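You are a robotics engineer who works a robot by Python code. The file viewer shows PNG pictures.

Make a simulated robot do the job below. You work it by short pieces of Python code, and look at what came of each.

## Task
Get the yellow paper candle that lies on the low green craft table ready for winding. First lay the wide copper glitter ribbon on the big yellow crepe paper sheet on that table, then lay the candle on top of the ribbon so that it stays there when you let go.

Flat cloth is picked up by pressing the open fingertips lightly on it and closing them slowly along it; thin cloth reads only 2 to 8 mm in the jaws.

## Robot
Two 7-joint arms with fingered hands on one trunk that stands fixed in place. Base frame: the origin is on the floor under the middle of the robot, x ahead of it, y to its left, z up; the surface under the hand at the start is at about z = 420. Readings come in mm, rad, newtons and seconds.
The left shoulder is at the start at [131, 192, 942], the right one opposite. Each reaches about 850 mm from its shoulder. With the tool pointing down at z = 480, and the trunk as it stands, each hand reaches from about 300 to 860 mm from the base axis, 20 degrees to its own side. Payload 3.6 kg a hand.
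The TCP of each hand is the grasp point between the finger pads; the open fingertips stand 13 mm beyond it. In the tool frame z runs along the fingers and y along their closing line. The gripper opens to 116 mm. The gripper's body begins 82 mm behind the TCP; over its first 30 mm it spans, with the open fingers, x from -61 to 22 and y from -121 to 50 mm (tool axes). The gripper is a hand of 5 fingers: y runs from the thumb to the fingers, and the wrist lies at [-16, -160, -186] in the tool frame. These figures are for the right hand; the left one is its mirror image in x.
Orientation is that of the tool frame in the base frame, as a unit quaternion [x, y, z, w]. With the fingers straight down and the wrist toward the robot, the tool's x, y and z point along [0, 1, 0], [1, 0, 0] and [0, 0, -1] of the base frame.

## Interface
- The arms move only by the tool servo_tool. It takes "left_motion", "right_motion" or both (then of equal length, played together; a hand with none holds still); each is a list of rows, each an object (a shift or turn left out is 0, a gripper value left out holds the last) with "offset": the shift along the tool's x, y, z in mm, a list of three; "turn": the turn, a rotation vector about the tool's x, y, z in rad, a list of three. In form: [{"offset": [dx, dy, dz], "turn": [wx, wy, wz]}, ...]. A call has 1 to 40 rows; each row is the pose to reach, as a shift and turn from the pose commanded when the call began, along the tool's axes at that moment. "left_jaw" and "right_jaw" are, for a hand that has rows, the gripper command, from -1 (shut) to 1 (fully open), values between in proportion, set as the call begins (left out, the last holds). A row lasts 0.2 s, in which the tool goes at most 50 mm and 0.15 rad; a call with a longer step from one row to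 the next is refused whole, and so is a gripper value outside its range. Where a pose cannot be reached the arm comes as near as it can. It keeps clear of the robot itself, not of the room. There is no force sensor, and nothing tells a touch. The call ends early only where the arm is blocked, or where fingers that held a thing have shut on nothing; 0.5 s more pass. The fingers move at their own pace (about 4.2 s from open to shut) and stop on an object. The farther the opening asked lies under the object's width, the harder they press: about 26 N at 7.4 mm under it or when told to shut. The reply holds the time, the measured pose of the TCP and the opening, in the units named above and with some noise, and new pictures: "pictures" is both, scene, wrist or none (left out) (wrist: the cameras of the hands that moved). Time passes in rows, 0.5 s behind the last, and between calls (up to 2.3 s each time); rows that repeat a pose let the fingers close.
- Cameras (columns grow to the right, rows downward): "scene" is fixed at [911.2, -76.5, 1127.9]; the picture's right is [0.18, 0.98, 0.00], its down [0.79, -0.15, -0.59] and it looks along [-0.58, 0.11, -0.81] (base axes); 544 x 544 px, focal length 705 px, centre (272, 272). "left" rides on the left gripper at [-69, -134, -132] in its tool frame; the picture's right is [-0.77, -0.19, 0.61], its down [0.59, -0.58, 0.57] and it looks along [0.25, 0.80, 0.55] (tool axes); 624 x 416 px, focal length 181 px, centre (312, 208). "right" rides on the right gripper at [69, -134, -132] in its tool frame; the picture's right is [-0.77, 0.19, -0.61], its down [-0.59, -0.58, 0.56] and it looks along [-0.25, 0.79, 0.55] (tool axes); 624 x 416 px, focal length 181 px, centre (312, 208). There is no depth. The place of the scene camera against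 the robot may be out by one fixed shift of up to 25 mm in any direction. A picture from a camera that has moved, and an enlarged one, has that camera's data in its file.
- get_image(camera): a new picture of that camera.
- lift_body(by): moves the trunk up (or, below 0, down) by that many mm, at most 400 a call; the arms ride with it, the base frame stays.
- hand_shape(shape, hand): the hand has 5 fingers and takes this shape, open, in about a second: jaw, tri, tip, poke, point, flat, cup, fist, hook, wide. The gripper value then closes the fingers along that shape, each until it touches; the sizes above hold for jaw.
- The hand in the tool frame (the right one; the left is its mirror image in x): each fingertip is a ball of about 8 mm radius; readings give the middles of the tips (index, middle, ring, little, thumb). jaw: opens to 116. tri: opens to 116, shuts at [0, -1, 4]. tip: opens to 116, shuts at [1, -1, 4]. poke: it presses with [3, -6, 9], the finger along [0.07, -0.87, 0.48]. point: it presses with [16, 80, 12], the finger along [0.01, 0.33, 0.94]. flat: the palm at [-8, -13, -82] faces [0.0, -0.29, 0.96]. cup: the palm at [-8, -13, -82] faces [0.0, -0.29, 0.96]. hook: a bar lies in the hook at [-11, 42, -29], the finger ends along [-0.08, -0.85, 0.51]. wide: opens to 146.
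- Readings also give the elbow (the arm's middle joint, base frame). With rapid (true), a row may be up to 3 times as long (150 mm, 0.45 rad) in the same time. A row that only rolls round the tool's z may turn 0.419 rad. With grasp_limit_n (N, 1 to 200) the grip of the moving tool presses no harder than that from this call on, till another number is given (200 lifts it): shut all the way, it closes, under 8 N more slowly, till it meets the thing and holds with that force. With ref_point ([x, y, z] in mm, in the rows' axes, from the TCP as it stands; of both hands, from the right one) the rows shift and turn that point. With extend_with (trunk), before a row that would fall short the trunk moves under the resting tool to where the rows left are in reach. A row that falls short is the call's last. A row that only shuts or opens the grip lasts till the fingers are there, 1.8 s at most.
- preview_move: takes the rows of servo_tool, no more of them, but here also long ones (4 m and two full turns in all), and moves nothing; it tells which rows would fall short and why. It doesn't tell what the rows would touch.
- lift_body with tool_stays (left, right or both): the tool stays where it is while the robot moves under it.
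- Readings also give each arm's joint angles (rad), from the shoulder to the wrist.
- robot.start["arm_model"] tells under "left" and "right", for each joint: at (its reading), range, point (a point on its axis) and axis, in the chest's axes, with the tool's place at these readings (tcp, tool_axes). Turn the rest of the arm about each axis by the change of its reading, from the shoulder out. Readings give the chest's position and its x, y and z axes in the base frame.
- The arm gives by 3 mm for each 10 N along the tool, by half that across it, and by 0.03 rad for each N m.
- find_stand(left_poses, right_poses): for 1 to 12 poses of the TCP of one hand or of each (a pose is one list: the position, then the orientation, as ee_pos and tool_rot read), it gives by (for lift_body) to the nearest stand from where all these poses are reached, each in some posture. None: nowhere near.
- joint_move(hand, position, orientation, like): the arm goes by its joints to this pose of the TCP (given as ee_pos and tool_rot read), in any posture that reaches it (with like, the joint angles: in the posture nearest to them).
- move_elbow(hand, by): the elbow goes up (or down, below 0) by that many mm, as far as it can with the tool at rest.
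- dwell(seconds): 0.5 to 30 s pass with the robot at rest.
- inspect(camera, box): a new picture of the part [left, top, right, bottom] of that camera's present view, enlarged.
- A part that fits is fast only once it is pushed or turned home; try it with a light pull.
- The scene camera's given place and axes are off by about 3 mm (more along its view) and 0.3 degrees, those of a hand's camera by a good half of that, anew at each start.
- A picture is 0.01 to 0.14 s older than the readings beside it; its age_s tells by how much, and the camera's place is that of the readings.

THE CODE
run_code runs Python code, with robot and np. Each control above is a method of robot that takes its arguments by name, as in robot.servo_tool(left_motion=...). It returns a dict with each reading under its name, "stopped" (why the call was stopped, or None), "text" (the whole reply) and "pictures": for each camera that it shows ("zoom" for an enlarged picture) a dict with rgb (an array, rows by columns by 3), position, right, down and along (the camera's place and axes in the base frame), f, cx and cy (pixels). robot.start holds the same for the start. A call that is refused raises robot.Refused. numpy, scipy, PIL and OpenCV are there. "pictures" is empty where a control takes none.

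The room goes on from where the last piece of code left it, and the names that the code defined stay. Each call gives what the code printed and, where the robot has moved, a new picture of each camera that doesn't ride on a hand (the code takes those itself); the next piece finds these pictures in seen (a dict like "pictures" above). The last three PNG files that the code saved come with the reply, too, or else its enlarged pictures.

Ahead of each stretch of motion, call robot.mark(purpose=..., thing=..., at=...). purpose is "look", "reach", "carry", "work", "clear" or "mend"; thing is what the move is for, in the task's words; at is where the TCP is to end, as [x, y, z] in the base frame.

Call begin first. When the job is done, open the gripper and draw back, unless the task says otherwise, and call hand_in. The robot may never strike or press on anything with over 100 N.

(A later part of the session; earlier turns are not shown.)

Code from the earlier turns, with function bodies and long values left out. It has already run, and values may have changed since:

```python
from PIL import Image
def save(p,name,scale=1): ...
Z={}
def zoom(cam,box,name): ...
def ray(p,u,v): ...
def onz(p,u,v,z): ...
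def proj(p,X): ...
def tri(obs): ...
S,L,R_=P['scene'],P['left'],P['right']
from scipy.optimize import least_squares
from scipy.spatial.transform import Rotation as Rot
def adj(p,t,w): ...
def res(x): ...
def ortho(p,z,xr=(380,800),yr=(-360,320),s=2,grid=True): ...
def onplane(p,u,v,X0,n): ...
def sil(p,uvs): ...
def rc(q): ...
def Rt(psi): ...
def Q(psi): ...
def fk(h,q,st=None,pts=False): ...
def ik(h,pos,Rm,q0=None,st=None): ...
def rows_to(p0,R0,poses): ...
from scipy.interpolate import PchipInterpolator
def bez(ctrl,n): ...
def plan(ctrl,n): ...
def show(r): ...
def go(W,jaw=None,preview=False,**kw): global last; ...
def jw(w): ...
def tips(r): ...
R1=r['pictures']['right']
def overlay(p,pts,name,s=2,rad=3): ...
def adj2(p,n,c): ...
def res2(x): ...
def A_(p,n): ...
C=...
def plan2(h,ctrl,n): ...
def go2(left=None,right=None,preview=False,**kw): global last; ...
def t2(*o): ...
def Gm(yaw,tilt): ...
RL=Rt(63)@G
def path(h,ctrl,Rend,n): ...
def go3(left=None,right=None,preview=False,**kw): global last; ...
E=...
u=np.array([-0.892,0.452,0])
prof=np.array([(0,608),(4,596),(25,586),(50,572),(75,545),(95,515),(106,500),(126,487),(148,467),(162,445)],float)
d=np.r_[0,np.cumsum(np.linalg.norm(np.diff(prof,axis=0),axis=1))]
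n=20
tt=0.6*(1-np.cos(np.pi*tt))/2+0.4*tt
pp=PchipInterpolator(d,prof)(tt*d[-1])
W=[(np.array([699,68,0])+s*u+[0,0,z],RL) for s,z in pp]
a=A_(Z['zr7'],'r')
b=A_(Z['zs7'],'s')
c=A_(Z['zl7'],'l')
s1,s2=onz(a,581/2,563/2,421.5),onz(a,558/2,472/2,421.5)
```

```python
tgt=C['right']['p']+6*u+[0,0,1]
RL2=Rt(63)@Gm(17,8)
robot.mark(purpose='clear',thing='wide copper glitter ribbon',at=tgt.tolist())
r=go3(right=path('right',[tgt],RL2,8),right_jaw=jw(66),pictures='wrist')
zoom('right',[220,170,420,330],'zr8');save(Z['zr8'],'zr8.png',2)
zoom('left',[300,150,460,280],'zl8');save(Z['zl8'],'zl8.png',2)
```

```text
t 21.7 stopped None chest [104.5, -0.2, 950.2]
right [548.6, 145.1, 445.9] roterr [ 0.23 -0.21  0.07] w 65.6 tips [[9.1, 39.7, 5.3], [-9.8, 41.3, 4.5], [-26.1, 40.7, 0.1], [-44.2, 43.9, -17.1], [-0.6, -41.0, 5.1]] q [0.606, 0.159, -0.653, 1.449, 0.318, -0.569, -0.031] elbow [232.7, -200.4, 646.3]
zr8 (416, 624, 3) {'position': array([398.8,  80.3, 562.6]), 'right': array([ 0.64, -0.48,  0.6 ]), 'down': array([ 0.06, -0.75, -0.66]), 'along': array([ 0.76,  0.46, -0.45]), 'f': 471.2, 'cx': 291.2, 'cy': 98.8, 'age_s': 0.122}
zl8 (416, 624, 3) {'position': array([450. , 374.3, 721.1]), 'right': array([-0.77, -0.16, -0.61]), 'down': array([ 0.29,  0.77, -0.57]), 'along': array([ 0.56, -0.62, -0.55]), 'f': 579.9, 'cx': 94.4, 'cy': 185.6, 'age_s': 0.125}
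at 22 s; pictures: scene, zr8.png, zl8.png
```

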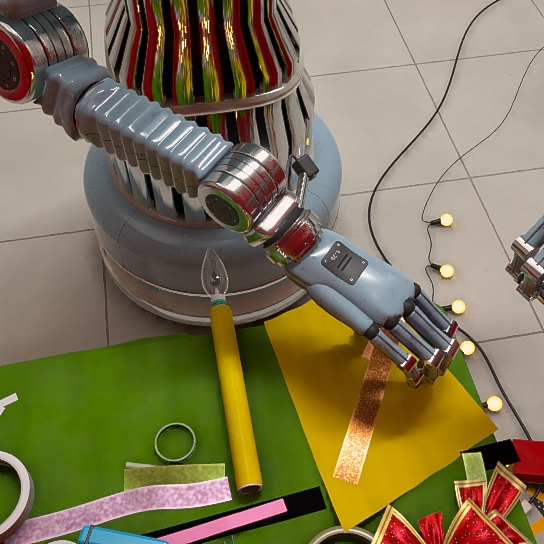

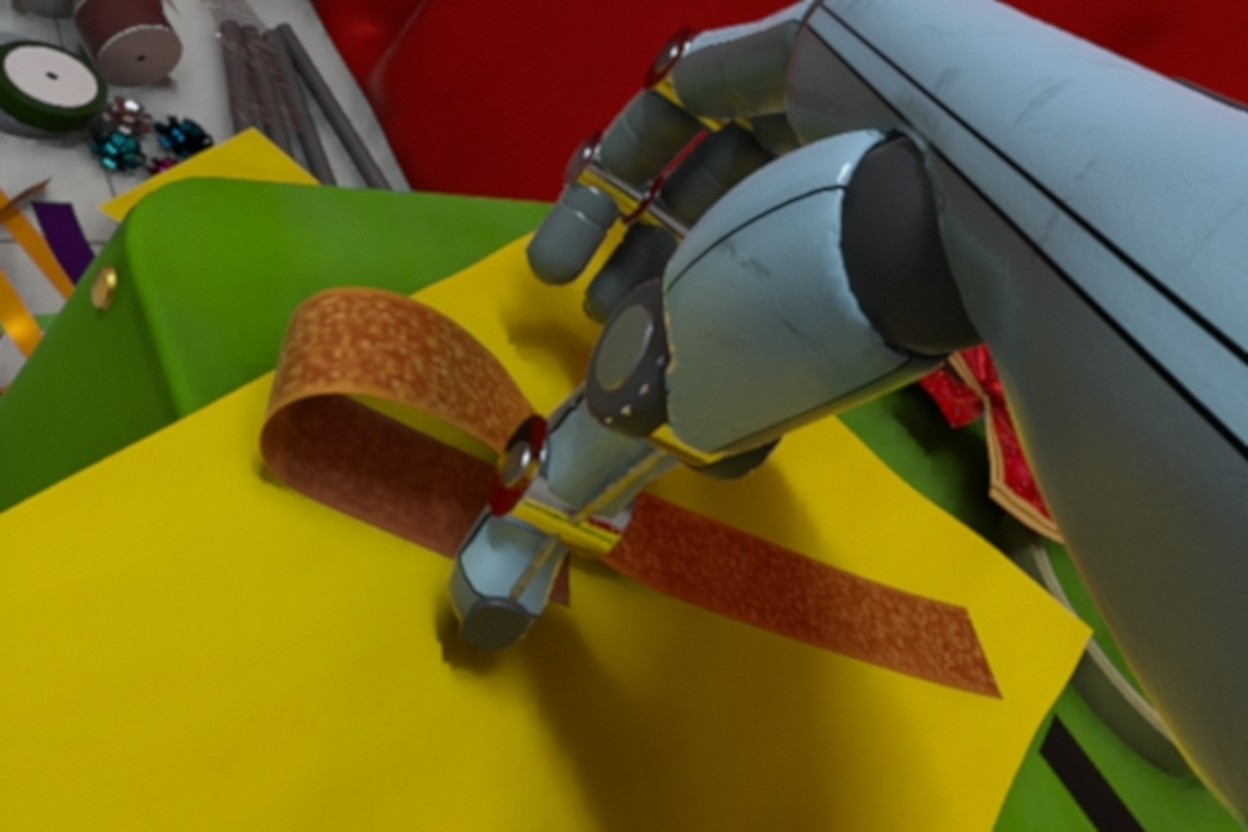

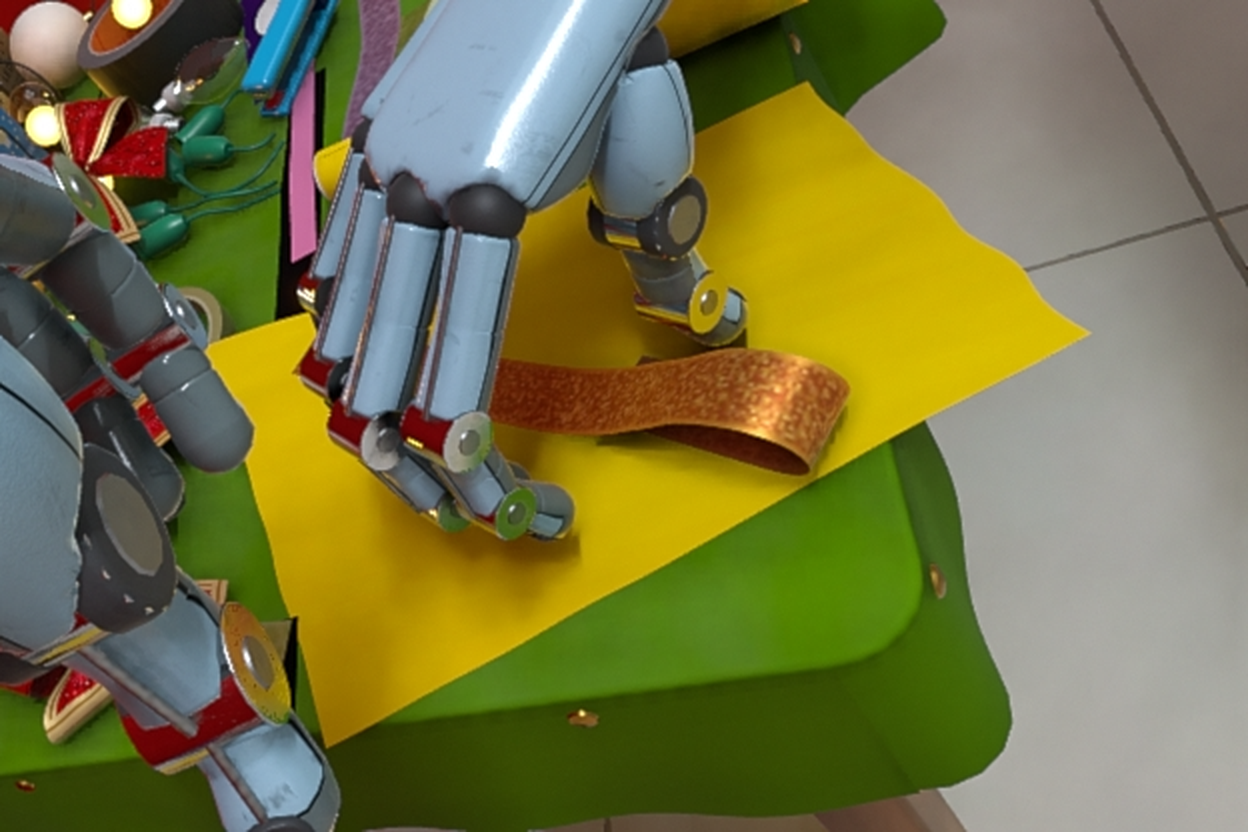

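```python
S8=A_(seen['scene'],'s');S0=A_(S,'s')
for k,(p,q,z) in {'B':((277.5,324),(264,322),421),'A':((346,540),(344.5,530),431)}.items(): print(k,onz(S0,*p,z),onz(S8,*q,z))
c=A_(Z['zl8'],'l');print('C',onz(c,1045/2,399/2,421),onz(c,1088/2,333/2,421))
rs=sil(A_(Z['zs_mid'],'s'),[(207,70),(251,66),(260,425),(313,420)])+sil(A_(Z['zl_sheet'],'l'),[(655/2,32/2),(1248/2,360/2),(1248/2,236/2),(800/2,32/2)])+sil(A_(Z['zr_mid'],'r'),[(0,335),(18,414),(250,173),(292,206)])+sil(A_(R1,'r'),[(256/2,594/2),(346/2,614/2),(470/2,310/2),(507/2,325/2)])+sil(A_(Z['zl6'],'l'),[(900/2,391/2),(1248/2,231/2),(920/2,474/2),(1248/2,310/2)])
s=least_squares(rc,[-39,-39,437,13]);print(s.x,s.fun)
zc=s.x[2]
print('end',onz(A_(Z['zs_mid'],'s'),288,430,zc),'neck',onz(A_(Z['zs_mid'],'s'),227,58,zc),'bulb tip',onz(A_(S,'s'),421/2,497/2,zc))
n=19
Wr=path('right',[[549,145,530],[549,130,545],[540,-230,580]],Rt(15),15)
Wr=Wr+[Wr[-1]]*(n-15)
Wl=path('left',[[552,0,590],[552,-38.5,560],[552,-38.5,475]],Rt(-90),15)
Wl=[(C['left']['p'],C['left']['R'])]*(n-15)+Wl
for a_,b_ in zip(Wr,Wl): print(a_[0],b_[0])
go3(left=Wl,right=Wr,preview=True)
```

```text
B [485.27  25.14 421.  ] [479.67   9.98 421.  ]
A [742.31  43.51 431.  ] [732.95  44.34 431.  ]
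C [451.21 166.24 421.  ] [437.78 149.41 421.  ]
[-39.08 -38.63 432.83  12.77] [-0.91  0.32  0.66 -0.53 -0.15  1.11 -1.02 -0.63 -0.08  1.12  0.48  1.2
 -0.04  1.33  1.56 -0.48  0.17 -1.18  1.16 -4.09]
end [677.31 -39.12 432.83] neck [458.85 -38.62 432.83] bulb tip [368.19 -38.27 432.83]
[549.14 143.98 450.77] [570. 280. 590.]
[549.11 143.72 464.86] [570. 280. 590.]
[549.01 140.45 487.37] [570. 280. 590.]
[548.65 124.67 513.  ] [570. 280. 590.]
[547.9   92.82 531.2 ] [569.73 275.85 590.  ]
[546.96  52.9  542.99] [568.95 263.6  589.96]
[545.9    9.15 551.59] [567.69 243.76 589.82]
[544.81 -35.92 558.44] [566.01 217.22 589.41]
[543.72 -80.15 564.11] [564.01 185.14 588.52]
[ 542.7  -121.53  568.86] [561.79 148.94 586.81]
[ 541.79 -158.2   572.79] [559.48 110.25 583.8 ]
[ 541.03 -188.55  575.9 ] [557.22  70.9  578.73]
[ 540.47 -211.24  578.16] [555.14  33.02 570.34]
[ 540.12 -225.26  579.54] [553.46  -0.4  556.49]
[ 540. -230.  580.] [552.43 -24.17 535.22]
[ 540. -230.  580.] [552.07 -34.87 511.04]
[ 540. -230.  580.] [552.01 -37.91 491.42]
[ 540. -230.  580.] [552.   -38.47 479.15]
[ 540. -230.  580.] [552.  -38.5 475. ]
every row is in reach
left fingertips at the last pose, as now bent (base frame): [[542.0, -77.0, 469.0], [561.0, -77.0, 471.0], [578.0, -78.0, 475.0], [595.0, -80.0, 492.0], [551.0, 0.0, 469.0]]
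right fingertips at the last pose, as now bent (base frame): [[576.0, -210.0, 575.0], [582.0, -228.0, 575.0], [586.0, -245.0, 579.0], [594.0, -260.0, 596.0], [500.0, -240.0, 575.0]]
at 22 s; pictures: scene
```

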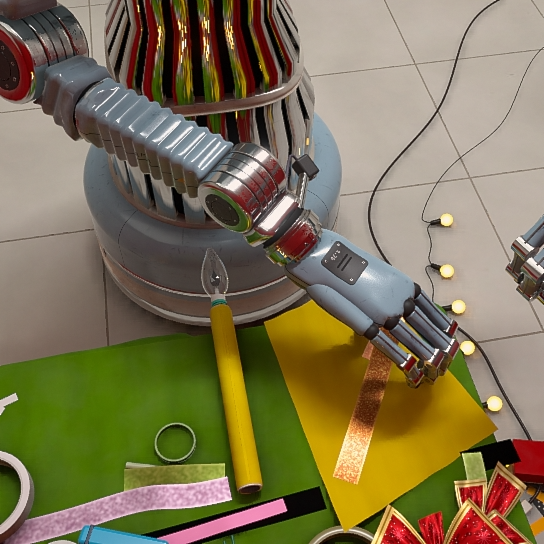

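```python
robot.mark(purpose='reach',thing='yellow paper candle',at=[552,-38.5,437])
r=go3(left=Wl,right=Wr,pictures='both')
P9=r['pictures']
save(P9['left'],'l9.png',2);save(P9['right'],'r9.png',2)
ims=[ortho(A_(P9[c],c[0]),422,xr=(400,780),yr=(-80,240),s=2) for c in ('scene','left','right')]
im=Image.new('RGB',(sum(i.width for i in ims),ims[0].height));x_=0
for i in ims: im.paste(i,(x_,0));x_+=i.width
im.save('o9.png')
```

```text
t 25.7 stopped None chest [104.4, -0.6, 950.7]
left [550.3, -38.6, 474.2] roterr [-0.11 -0.23 -0.11] w 60.8 tips [[-9.3, 38.0, 5.5], [10.0, 38.5, 3.9], [27.5, 38.9, -0.6], [43.9, 41.2, -17.2], [0.1, -39.5, 5.0]] q [0.838, 0.37, -0.457, 1.276, 1.283, -1.173, -1.211] elbow [311.3, 255.6, 691.4]
right [539.7, -229.6, 578.6] roterr [-0.02  0.16  0.11] w 65.6 tips [[9.1, 39.7, 5.3], [-9.8, 41.3, 4.5], [-26.1, 40.7, 0.1], [-44.2, 43.9, -17.1], [-0.6, -41.0, 5.1]] q [0.197, 0.782, -0.044, 2.18, 0.557, -1.007, 0.284] elbow [131.0, -410.7, 716.6]
at 26 s; pictures: scene, l9.png, r9.png, o9.png
```

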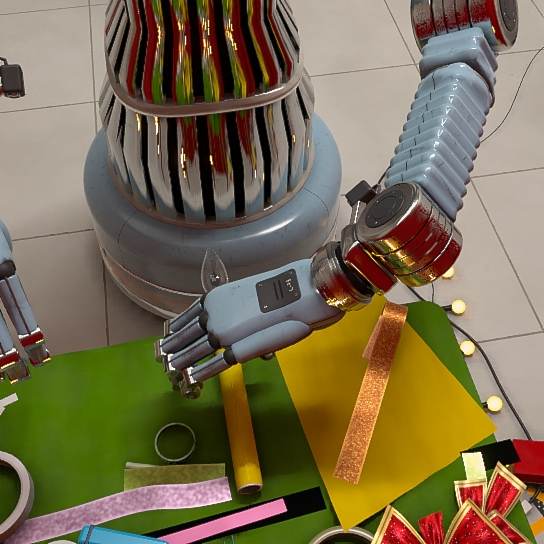

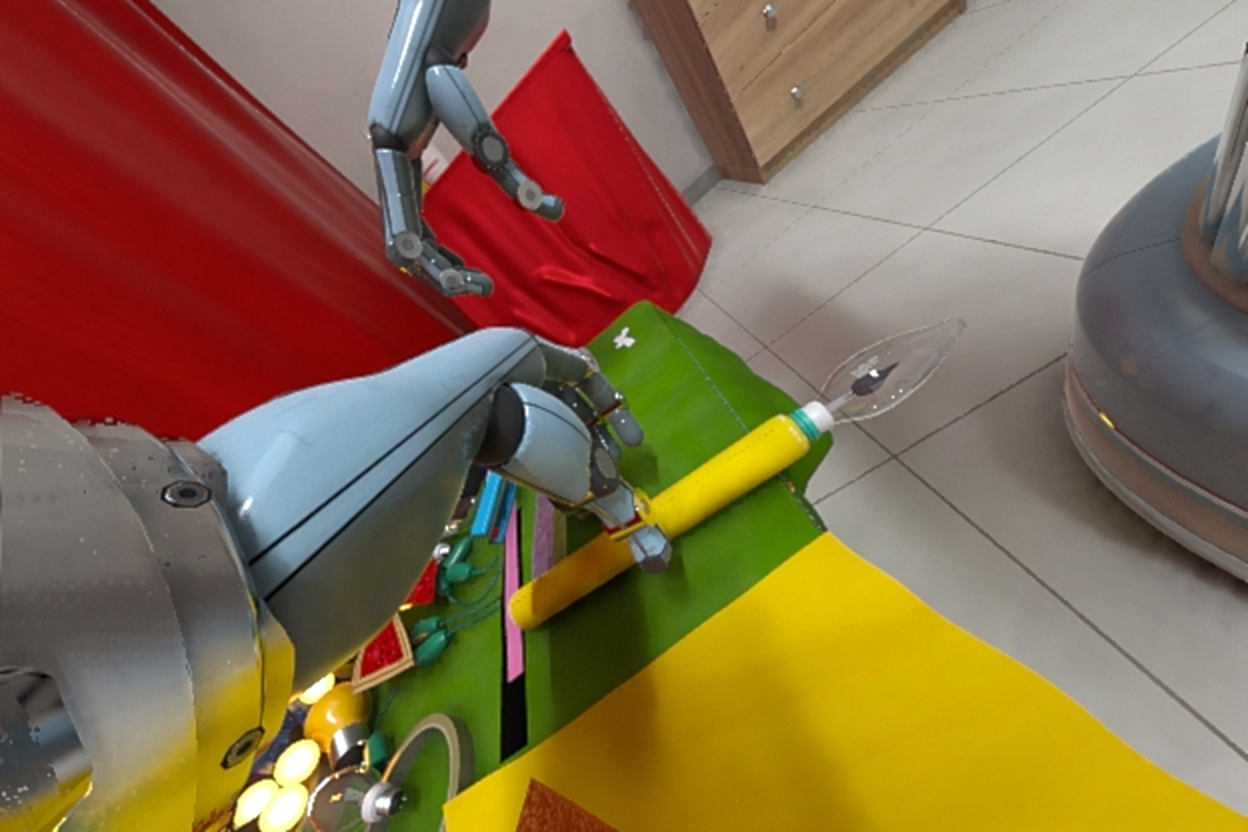

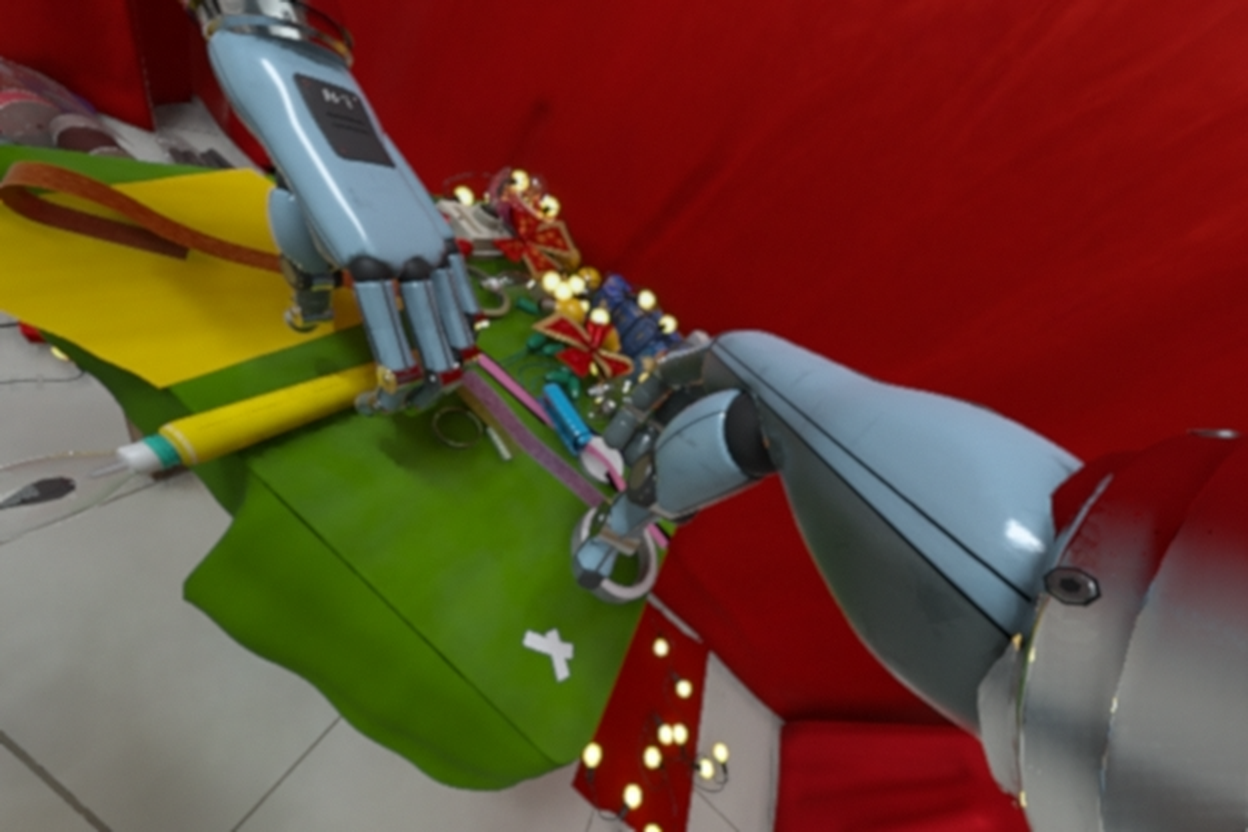

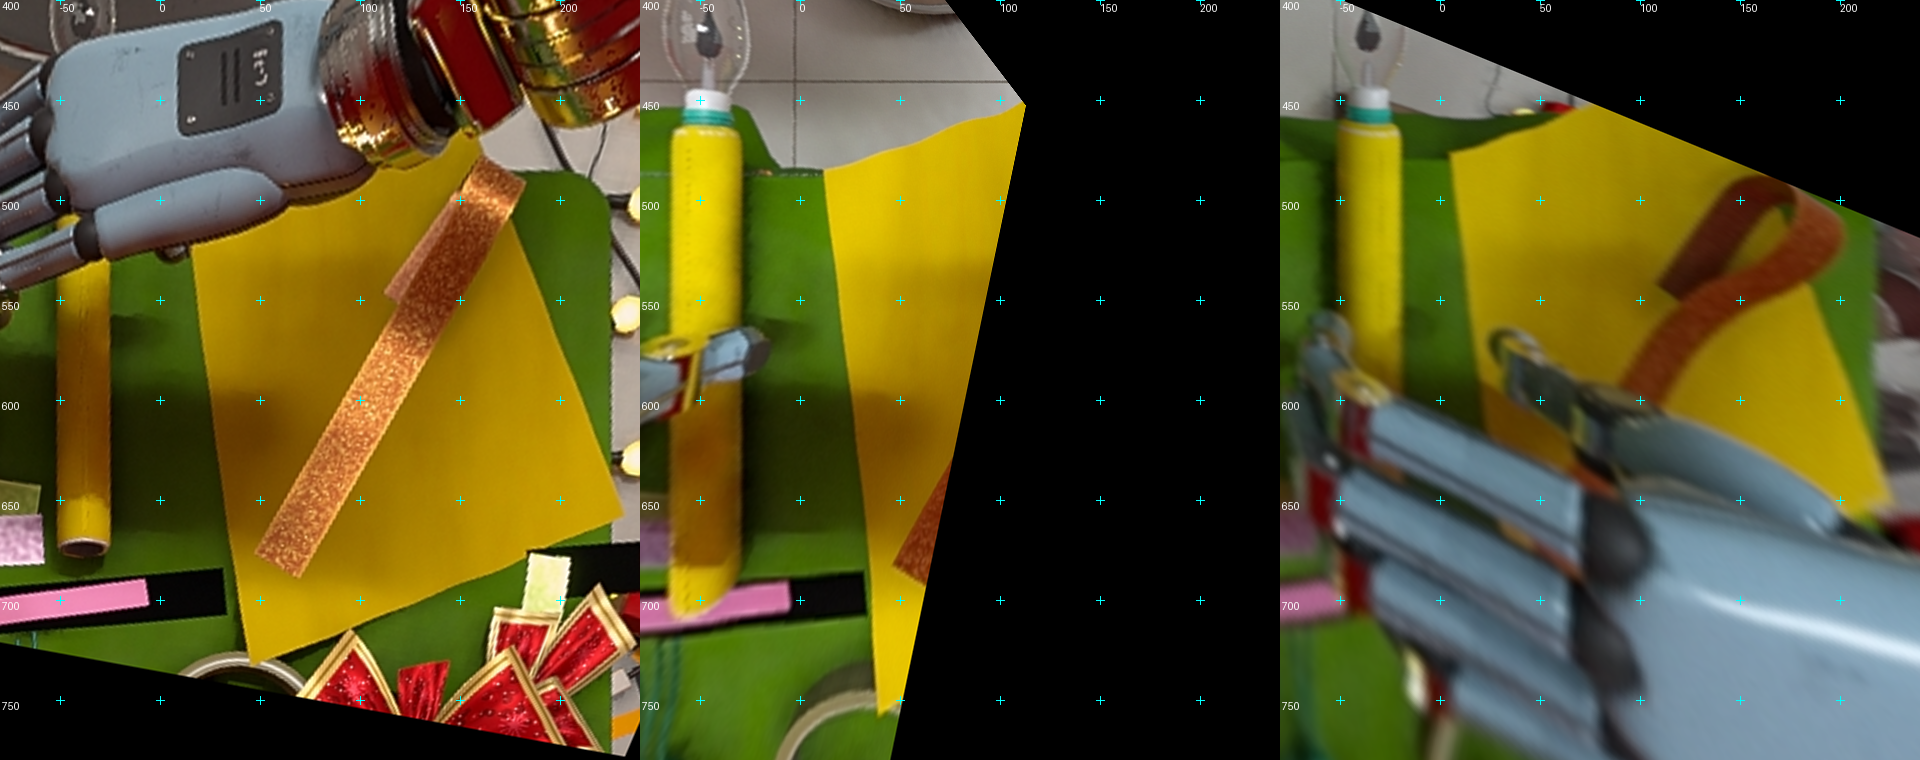

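```python
robot.mark(purpose='reach',thing='yellow paper candle',at=[552,-38.8,436.5])
g=np.array([552,-38.8,436.5])
r=go3(left=path('left',[g],Rt(-90),4),left_jaw=jw(44))
r=go3(left=[(g,Rt(-90))],left_jaw=-1,grasp_limit_n=9,pictures='wrist')
zoom('left',[230,150,490,330],'zl10');save(Z['zl10'],'zl10.png',2)
zoom('right',[60,120,260,260],'zr10');save(Z['zr10'],'zr10.png',2)
```

```text
t 27.0 stopped None chest [104.3, -0.7, 950.7]
left [552.0, -39.3, 436.0] roterr [ 0.   -0.34 -0.11] w 43.6 tips [[-9.8, 29.6, 4.9], [10.4, 28.4, 3.2], [26.1, 31.3, 0.8], [43.7, 32.8, -16.7], [0.0, -32.0, 5.1]] q [0.843, 0.325, -0.459, 1.122, 1.3, -1.119, -1.342] elbow [310.0, 241.5, 689.3]
t 28.2 stopped None chest [104.4, -0.6, 950.7]
left [552.0, -39.1, 435.9] roterr [ 0.   -0.23 -0.23] w 23.9 tips [[-8.8, 18.7, 4.0], [10.0, 18.6, 4.4], [27.5, 17.7, -0.9], [44.4, 17.9, -17.1], [0.0, -19.6, 4.0]] q [0.843, 0.325, -0.461, 1.124, 1.3, -1.121, -1.34] elbow [310.0, 241.5, 689.3]
zl10 (416, 624, 3) {'position': array([482.4,  95.3, 566.7]), 'right': array([-0.77,  0.19, -0.61]), 'down': array([ 0.59,  0.57, -0.56]), 'along': array([ 0.25, -0.8 , -0.55]), 'f': 418.8, 'cx': 201.1, 'cy': 134.0, 'age_s': 0.119}
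zr10 (416, 624, 3) {'position': array([ 392.6, -199.1,  711.8]), 'right': array([ 0.38, -0.69,  0.61]), 'down': array([-0.4 , -0.72, -0.56]), 'along': array([ 0.83, -0.03, -0.56]), 'f': 538.5, 'cx': 763.7, 'cy': 261.5, 'age_s': 0.116}
at 28 s; pictures: scene, zl10.png, zr10.png
```

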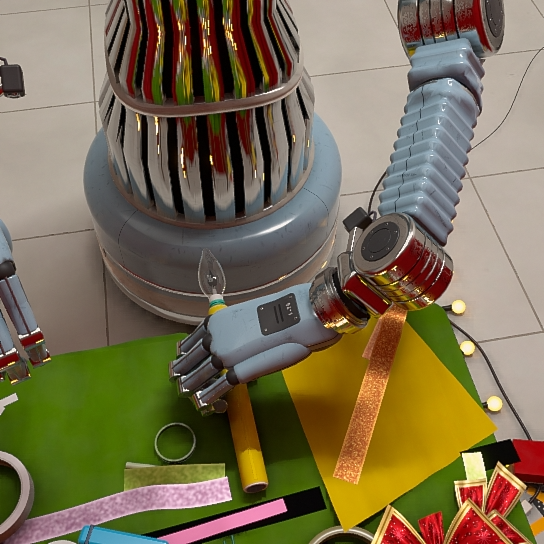

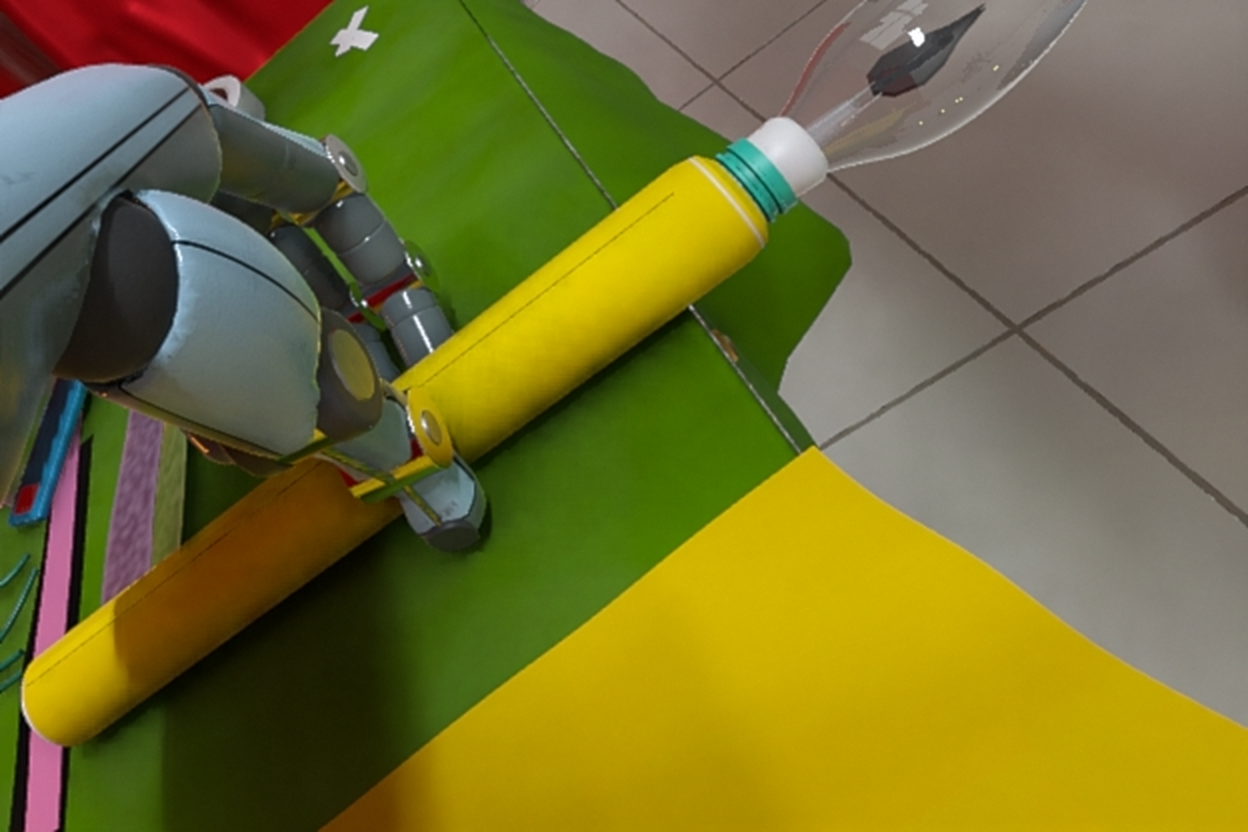

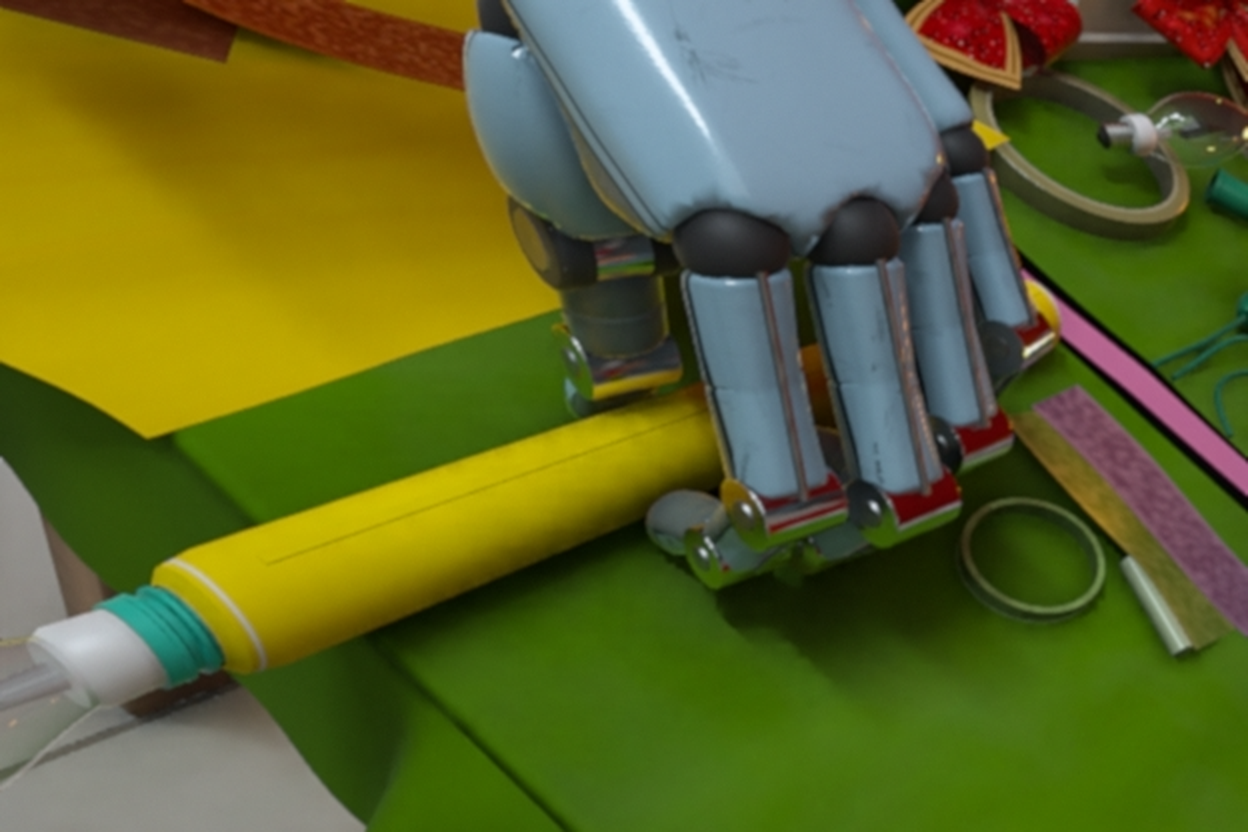

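```python
RC=Rt(-80)
W=path('left',[[552,-38.8,495],[570,40,495],[585,106,480],[585,106,460]],RC,12)
t=go3(left=W+[(np.array([585,106,437]),RC)],preview=True)
if t.startswith('every row'):
    robot.mark(purpose='carry',thing='yellow paper candle',at=[585,106,438])
    r=go3(left=W,pictures='wrist')
    zoom('left',[230,150,500,330],'zl11');save(Z['zl11'],'zl11.png',2)
    zoom('right',[0,30,250,196],'zr11');save(Z['zr11'],'zr11.png',2)
    zoom('scene',[240,240,544,544],'zs11');save(Z['zs11'],'zs11.png',2)
```

```text
every row is in reach
left fingertips at the last pose, as now bent (base frame): [[579.0, 85.0, 432.0], [598.0, 89.0, 432.0], [614.0, 93.0, 436.0], [631.0, 96.0, 453.0], [581.0, 124.0, 432.0]]
t 31.1 stopped None chest [104.4, -0.6, 950.7]
left [583.6, 106.8, 459.5] roterr [ 0.23  0.02 -0.13] w 9.4 tips [[-7.4, 11.1, 3.7], [10.0, 10.6, 3.3], [26.7, 13.6, -0.2], [43.7, 16.2, -16.3], [0.4, -10.3, 1.8]] q [0.756, 0.548, -0.278, 1.183, 1.424, -1.197, -1.365] elbow [293.3, 318.9, 699.7]
zl11 (416, 624, 3) {'position': array([493. , 225.1, 592.6]), 'right': array([-0.79,  0.05, -0.61]), 'down': array([ 0.48,  0.67, -0.56]), 'along': array([ 0.38, -0.74, -0.56]), 'f': 418.8, 'cx': 189.5, 'cy': 134.0, 'age_s': 0.126}
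zr11 (416, 624, 3) {'position': array([ 392.5, -199.1,  711.9]), 'right': array([ 0.38, -0.69,  0.61]), 'down': array([-0.4 , -0.72, -0.56]), 'along': array([ 0.83, -0.03, -0.56]), 'f': 452.3, 'cx': 778.8, 'cy': 445.1, 'age_s': 0.123}
zs11 (544, 544, 3) {'position': array([ 911.2,  -76.5, 1127.9]), 'right': array([0.18, 0.98, 0.  ]), 'down': array([ 0.79, -0.15, -0.59]), 'along': array([-0.58,  0.11, -0.81]), 'f': 1261.7, 'cx': 57.3, 'cy': 57.3, 'age_s': 0.104}
at 31 s; pictures: scene, zl11.png, zr11.png, zs11.png
```

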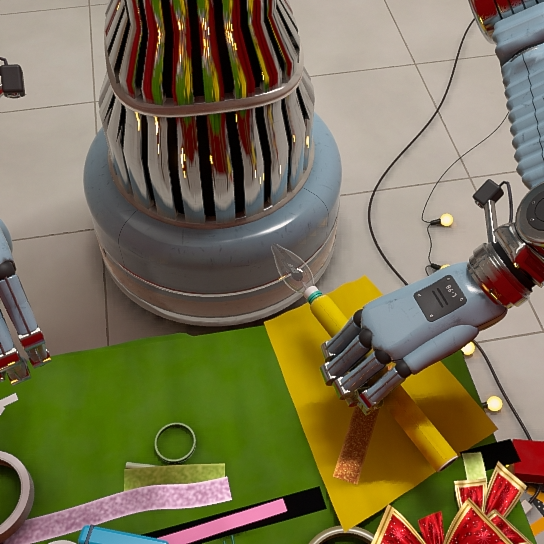

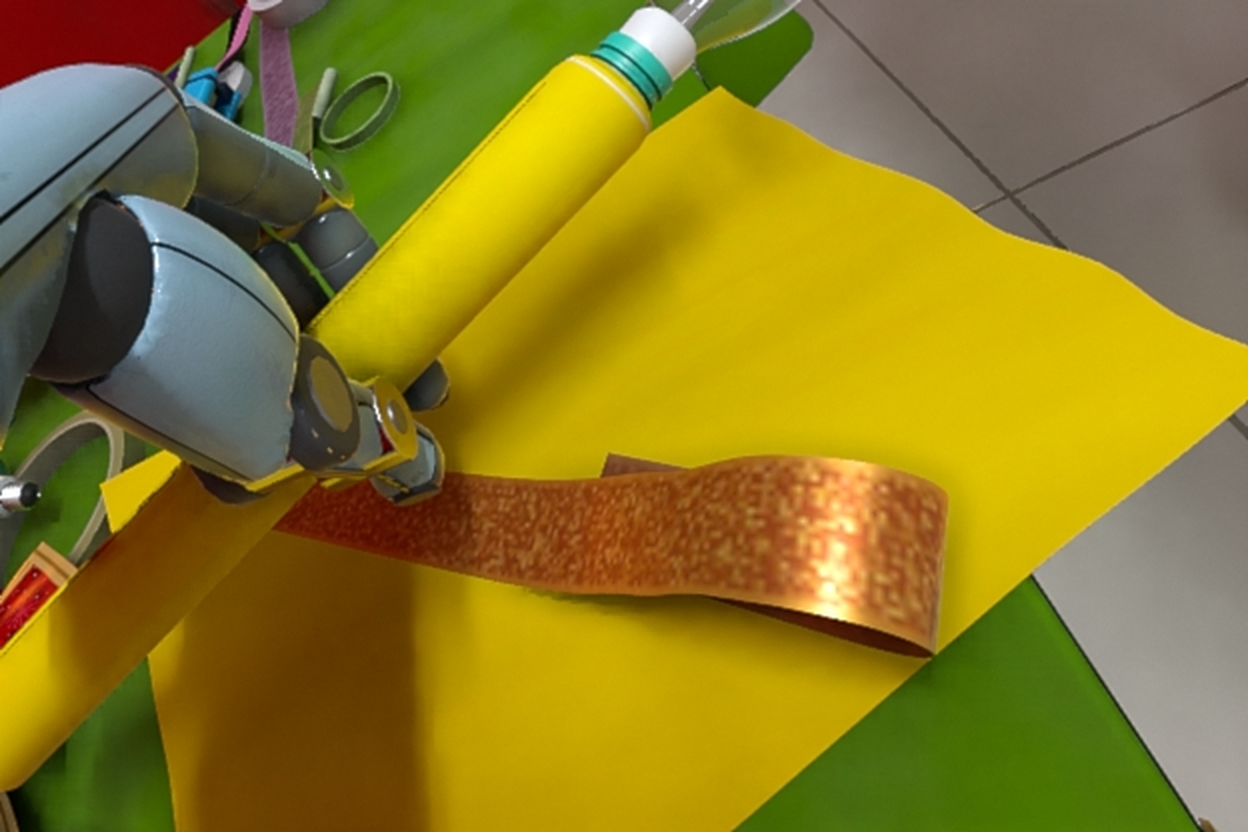

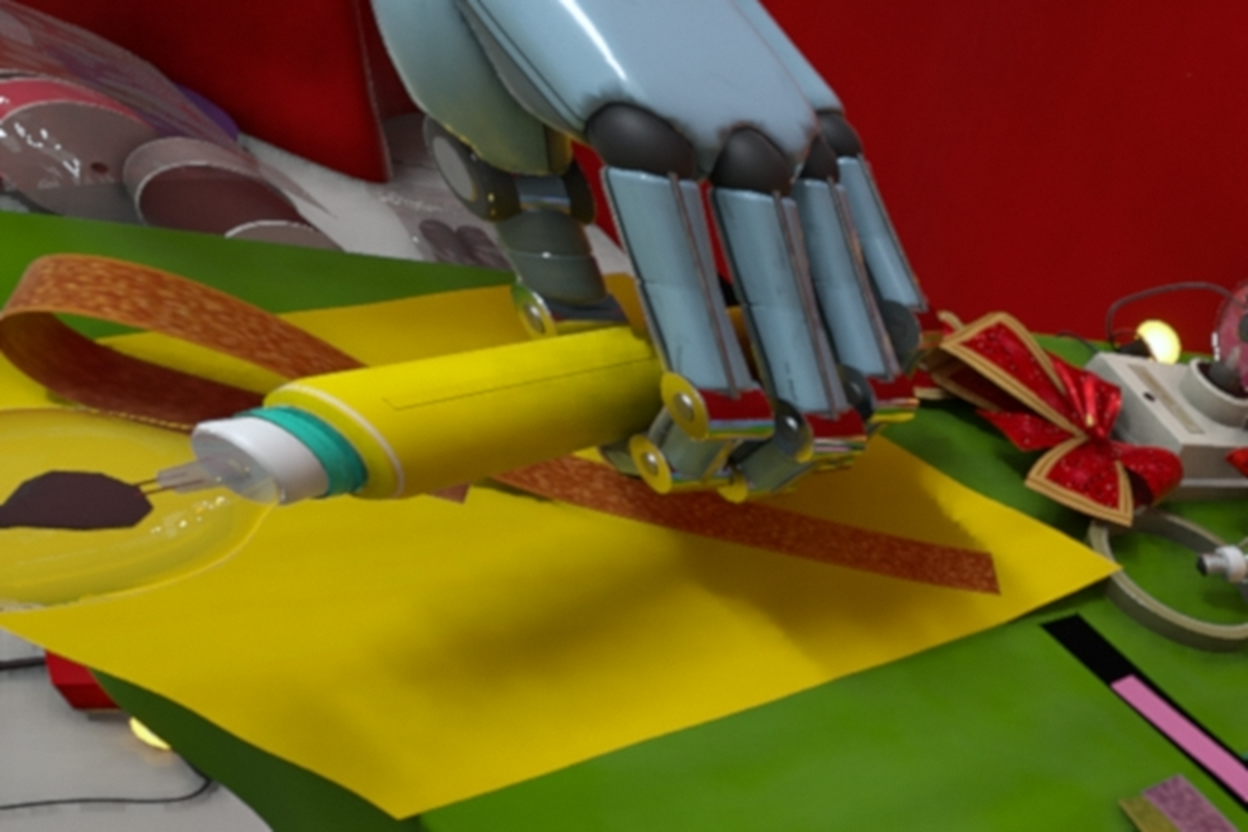

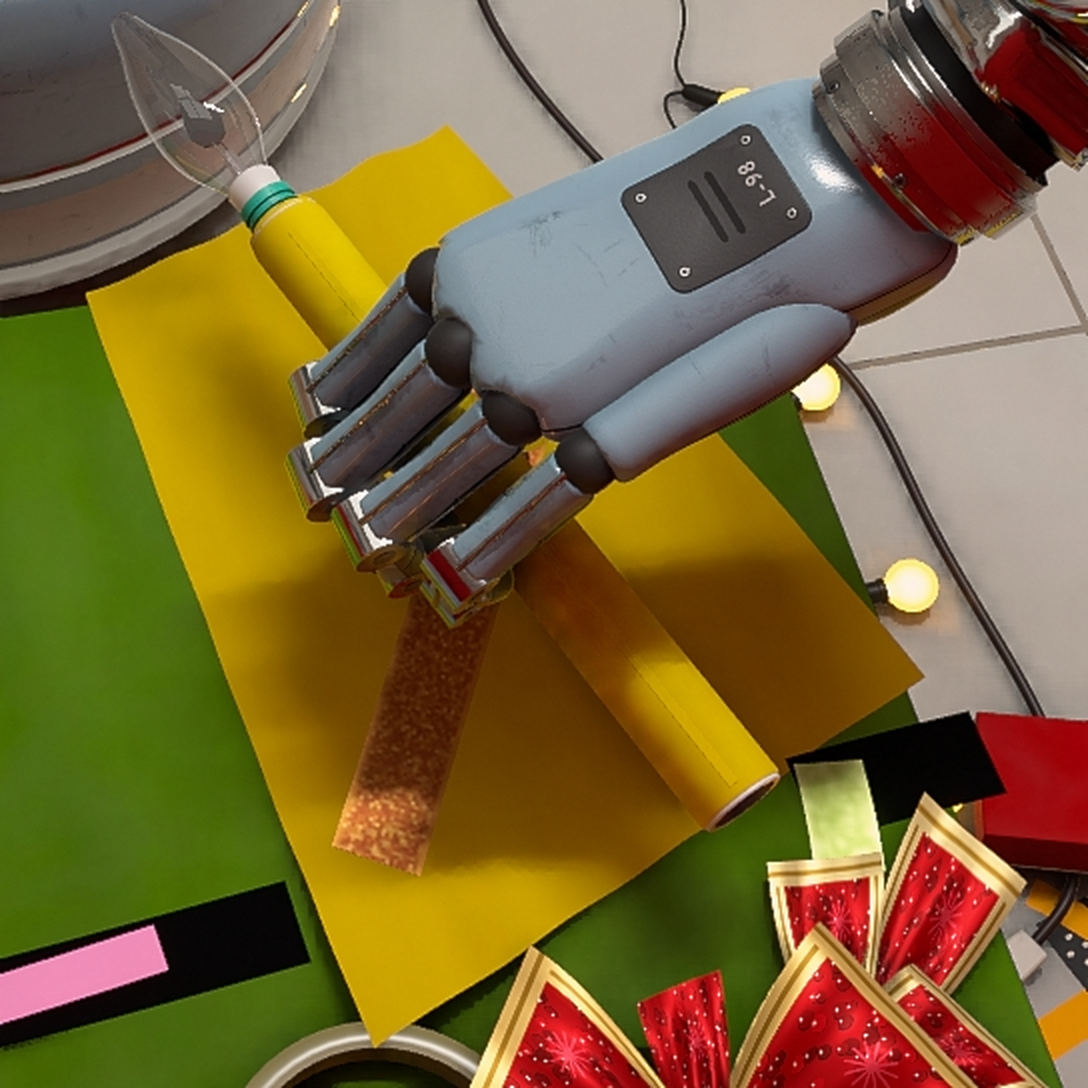

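```python
def fit_candle(rs,x0=(80,130,475,470)):
    def rc(q):
        p0=np.array([490,q[0],q[2]]);p1=np.array([705,q[1],q[3]]);ax=(p1-p0)/np.linalg.norm(p1-p0)
        return [abs((o-p0)@np.cross(ax,d))/np.linalg.norm(np.cross(ax,d))-12.8 for o,d in rs]
    s=least_squares(rc,x0);q=s.x
    p0=np.array([490,q[0],q[2]]);p1=np.array([705,q[1],q[3]]);ax=(p1-p0)/np.linalg.norm(p1-p0)
    print('res',s.fun);print('axis',p0,p1,'yaw',np.degrees(np.arctan2(ax[1],ax[0])),'pitch',np.degrees(np.arcsin(ax[2])))
    return p0,ax
def H(l): return [(u/2,v/2) for u,v in l]
a=A_(Z['zr11'],'r');b=A_(Z['zs11'],'s');c=A_(Z['zl11'],'l')
rs=sil(c,H([(545,77),(330,305),(640,143),(440,355),(260,545),(40,768),(150,488),(20,632)]))+sil(a,H([(340,371),(600,329),(430,492),(620,439)]))+sil(b,H([(258,260),(325,340),(322,208),(380,277),(520,597),(695,820),(590,533),(770,760)]))
p0,ax=fit_candle(rs)
tp=np.array(last['left_ee_pos']);Rm=Rot.from_quat(last['left_tool_rot']).as_matrix()
cp=p0+ax*((tp-p0)@ax);print('centre at grip',cp,'tool',Rm.T@(cp-tp),Rm.T@ax)
nn=np.cross(ax,np.cross([0,0,1],ax))
print('base',onplane(b,743/2,801/2,p0,nn),'neck',t2((b,277,220),(c,613,95),(a,335,440)))
print(last['text'])
```

```text
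res [ 0.26  0.11 -0.78  0.12  0.84  0.25  1.24  0.16 -0.57 -1.03  1.28  1.42
 -0.7  -1.62  0.43  0.83  0.13  0.26  1.07 -0.03]
axis [490.    62.1  480.32] [705.   151.68 472.05] yaw 22.618731886988503 pitch -2.03309970580968
centre at grip [586.18 102.18 476.62] tool [  1.76   4.93 -17.14] [ 0.97 -0.22  0.04]
base [701.3  150.39 472.19] neck (array([503.18,  67.54, 479.48]), [2.6, 3.5, 1.2])
time_s: 31.1
left_ee_pos: [583.6, 106.8, 459.5]
left_tool_rot: [0.996, 0.086, 0.0, -0.002]
left_width: 9.4
left_shape: jaw
left_fingertips: [[-7.4, 11.1, 3.7], [10.0, 10.6, 3.3], [26.7, 13.6, -0.2], [43.7, 16.2, -16.3], [0.4, -10.3, 1.8]]
left_joint angles: [0.756, 0.548, -0.278, 1.183, 1.424, -1.197, -1.365]
left_elbow: [293.3, 318.9, 699.7]
right_ee_pos: [539.6, -229.6, 578.5]
right_tool_rot: [0.608, 0.794, -0.001, -0.002]
right_width: 65.6
right_shape: jaw
right_fingertips: [[9.1, 39.7, 5.3], [-9.8, 41.3, 4.5], [-26.1, 40.7, 0.1], [-44.2, 43.9, -17.1], [-0.6, -41.0, 5.1]]
right_joint angles: [0.197, 0.782, -0.045, 2.18, 0.557, -1.007, 0.284]
right_elbow: [131.0, -410.7, 716.6]
left joints allow a turn about the tool's z of: [0.524, -1.396]
trunk travel left (down, up): [-143.0, 620.0]
chest position: [104.4, -0.6, 950.7]
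chest axes: [[0.937, 0.0, -0.3493], [0.0, 1.0, 0.0001], [0.3493, -0.0001, 0.937]]
at 31 s; pictures: none, as the robot has not moved
```

```python
S9=A_(P9['scene'],'s')
print('lower end',t2((c,608,453),(a,463,504),(S9,725,713)),t2((A_(Z['zr8'],'r'),570,607),(A_(Z['zl8'],'l'),641,357),(c,608,453),(a,463,504)))
print('B',t2((c,721,86),(a,400,820),(b,87,293)))
print('thumb dome',t2((A_(Z['zr8'],'r'),497,612),(A_(Z['zl8'],'l'),724,322)))
print('reading',np.array([548.6,145.1,445.9])+RL2@np.array([-0.6,-41,5.1]))
def ball(p,X,rad):
    v=X-p['position'];v/=np.linalg.norm(v);e1=np.cross(v,[0,0,1]);e1/=np.linalg.norm(e1);e2=np.cross(v,e1)
    return [X+rad*(np.cos(t)*e1+np.sin(t)*e2) for t in np.linspace(0,2*np.pi,20)]
T8=np.array([548.6,145.1,445.9])+np.array([[9.1,39.7,5.3],[-9.8,41.3,4.5],[-0.6,-41,5.1]])@RL2.T
for nm in ('zr8','zl8'):
    p=Z[nm];overlay(p,sum([ball(p,X,8) for X in T8],[]),'ov_'+nm+'.png',rad=1)
# ribbon's left edge height along its plane
e0=onz(c,290/2,533/2,421.5);e1=onz(c,470/2,577/2,421.5);dd=(e1-e0)/np.linalg.norm(e1-e0);print(e0,e1,onz(c,560/2,592/2,421.5),onz(c,640/2,595/2,421.5),onz(c,720/2,597/2,421.5))
e0=onz(S9,334.5,477,423);e1=onz(S9,364,376,422);dd=(e1-e0);nn=np.cross(dd,[0,0,1]);print(e0,e1)
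R9=A_(P9['right'],'r')
for uv in [(1000,595),(800,561),(650,528),(550,503),(495,479)]: print(onplane(a,uv[0]/2,uv[1]/2,e0,nn))
```

```text
lower end (array([546.29, 112.06, 419.5 ]), [3.8, 3.3, 1.5]) (array([548.93, 110.91, 418.59]), [2.4, 2.4, 1.6, 5.3])
B (array([480.03,   9.4 , 418.03]), [3.5, 2.4, 2.3])
thumb dome (array([523.7 , 112.4 , 425.96]), [1.8, 1.8])
reading [521.05 116.16 435.37]
[652.16  93.01 421.5 ] [592.14 128.73 421.5 ] [569.71 140.36 421.5 ] [552.06 147.16 421.5 ] [536.42 152.97 421.5 ]
[677.53  48.2  423.  ] [570.58 107.59 422.  ]
[677.86  48.02 418.13]
[619.66  80.34 414.22]
[584.33  99.96 415.14]
[564.06 111.21 416.91]
[553.97 116.81 421.83]
at 31 s; pictures: ov_zr8.png, ov_zl8.png
```

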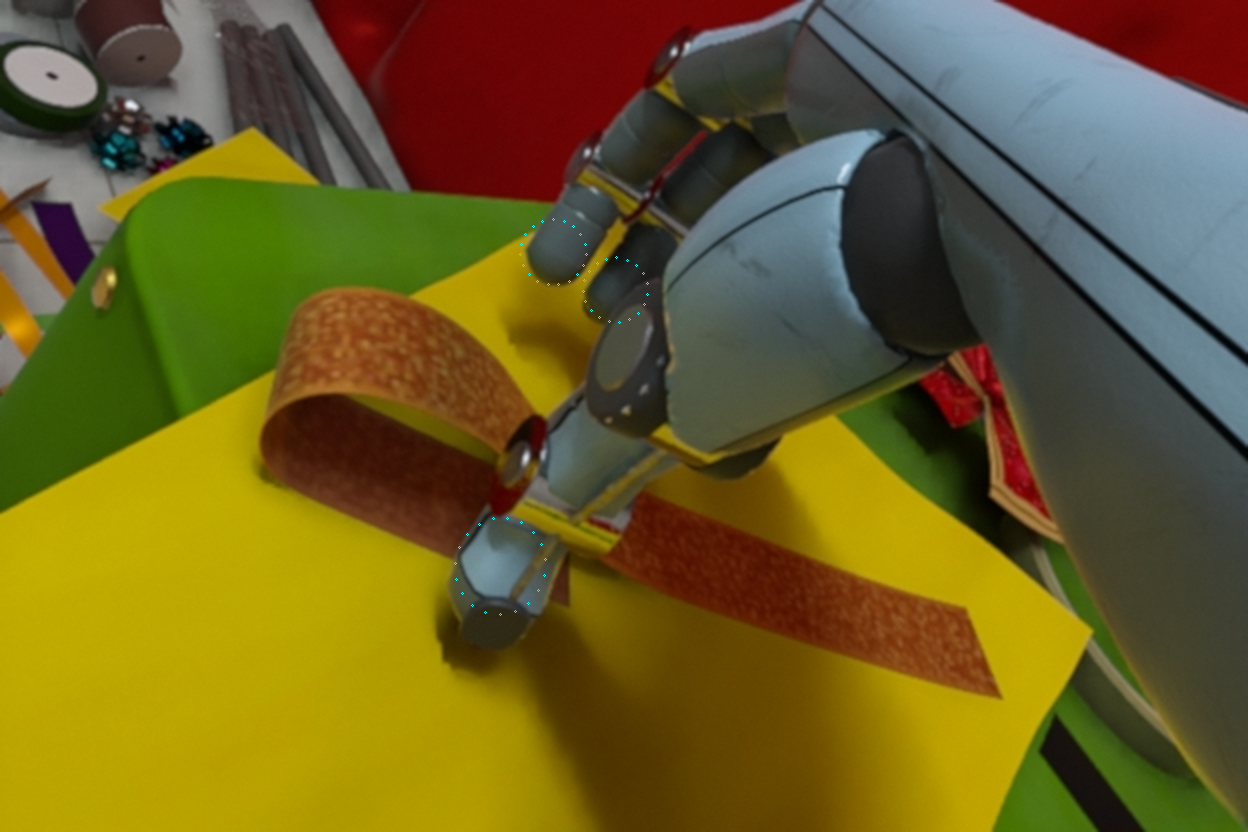

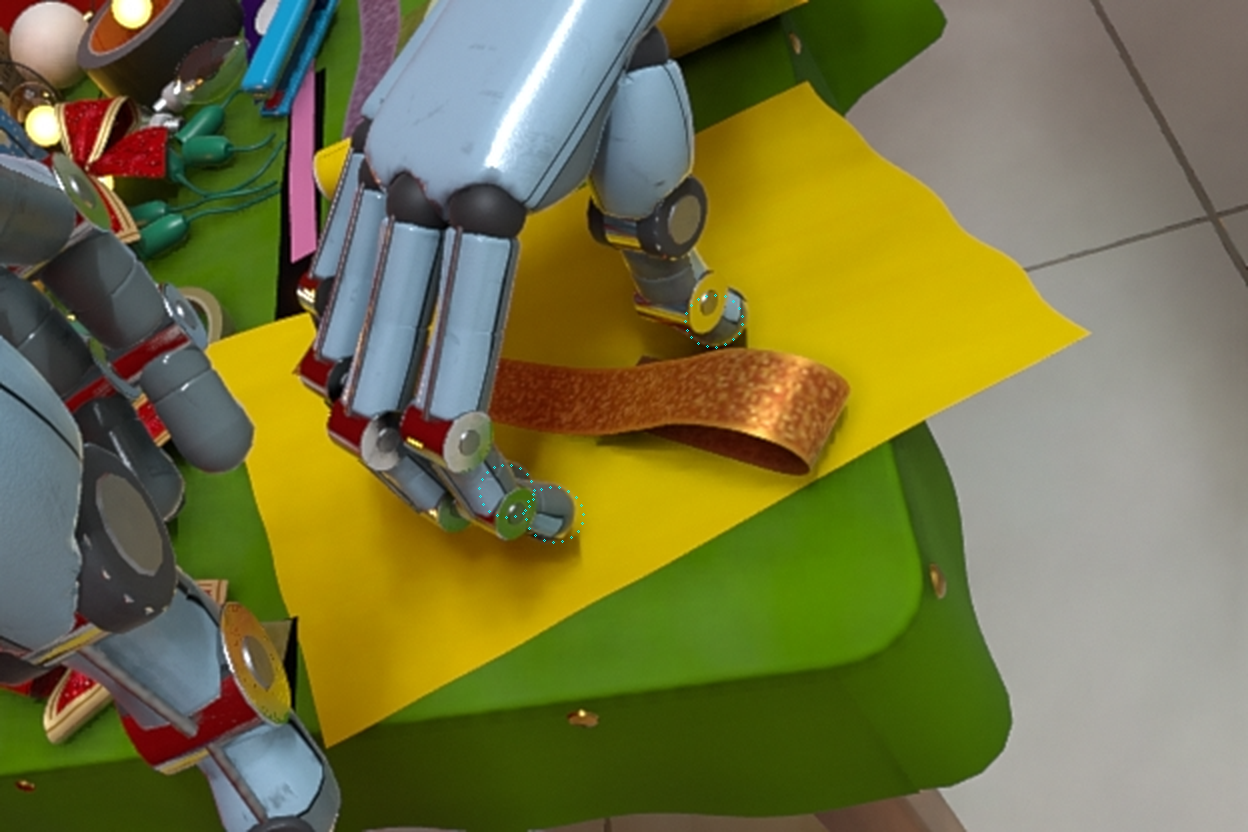

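```python
p=robot.get_image(camera='left')['pictures']['left']
TR=tips(last);uv=proj(p,TR[[0,4]].mean(0));print(uv,TR)
p=zoom('left',[int(uv[0]-45),int(uv[1]-32),int(uv[0]+45),int(uv[1]+32)],'zl12')
p=A_(p,'l')
pts=sum([ball(p,X,8) for X in TR[[0,4]]],[])
Rr=Rot.from_quat(last['right_tool_rot']).as_matrix();pr=np.array(last['right_ee_pos'])
for zt_ in (13,18): pts+=[pr+Rr@np.array([0,y,zt_]) for y in range(-70,70,2)]
overlay(p,pts,'ov12.png',rad=1)
```

```text
[287.89  72.06] [[ 575.53 -210.46  573.06]
 [ 582.01 -228.29  573.81]
 [ 585.7  -244.18  578.19]
 [ 593.58 -260.84  595.34]
 [ 500.15 -240.87  573.56]]
zl12 (416, 624, 3) {'position': array([493. , 225.1, 592.6]), 'right': array([-0.79,  0.05, -0.61]), 'down': array([ 0.48,  0.67, -0.56]), 'along': array([ 0.38, -0.74, -0.56]), 'f': 1178.0, 'cx': 474.5, 'cy': 1092.0, 'age_s': 0.126}
at 31 s; pictures: zl12.png, ov12.png
```

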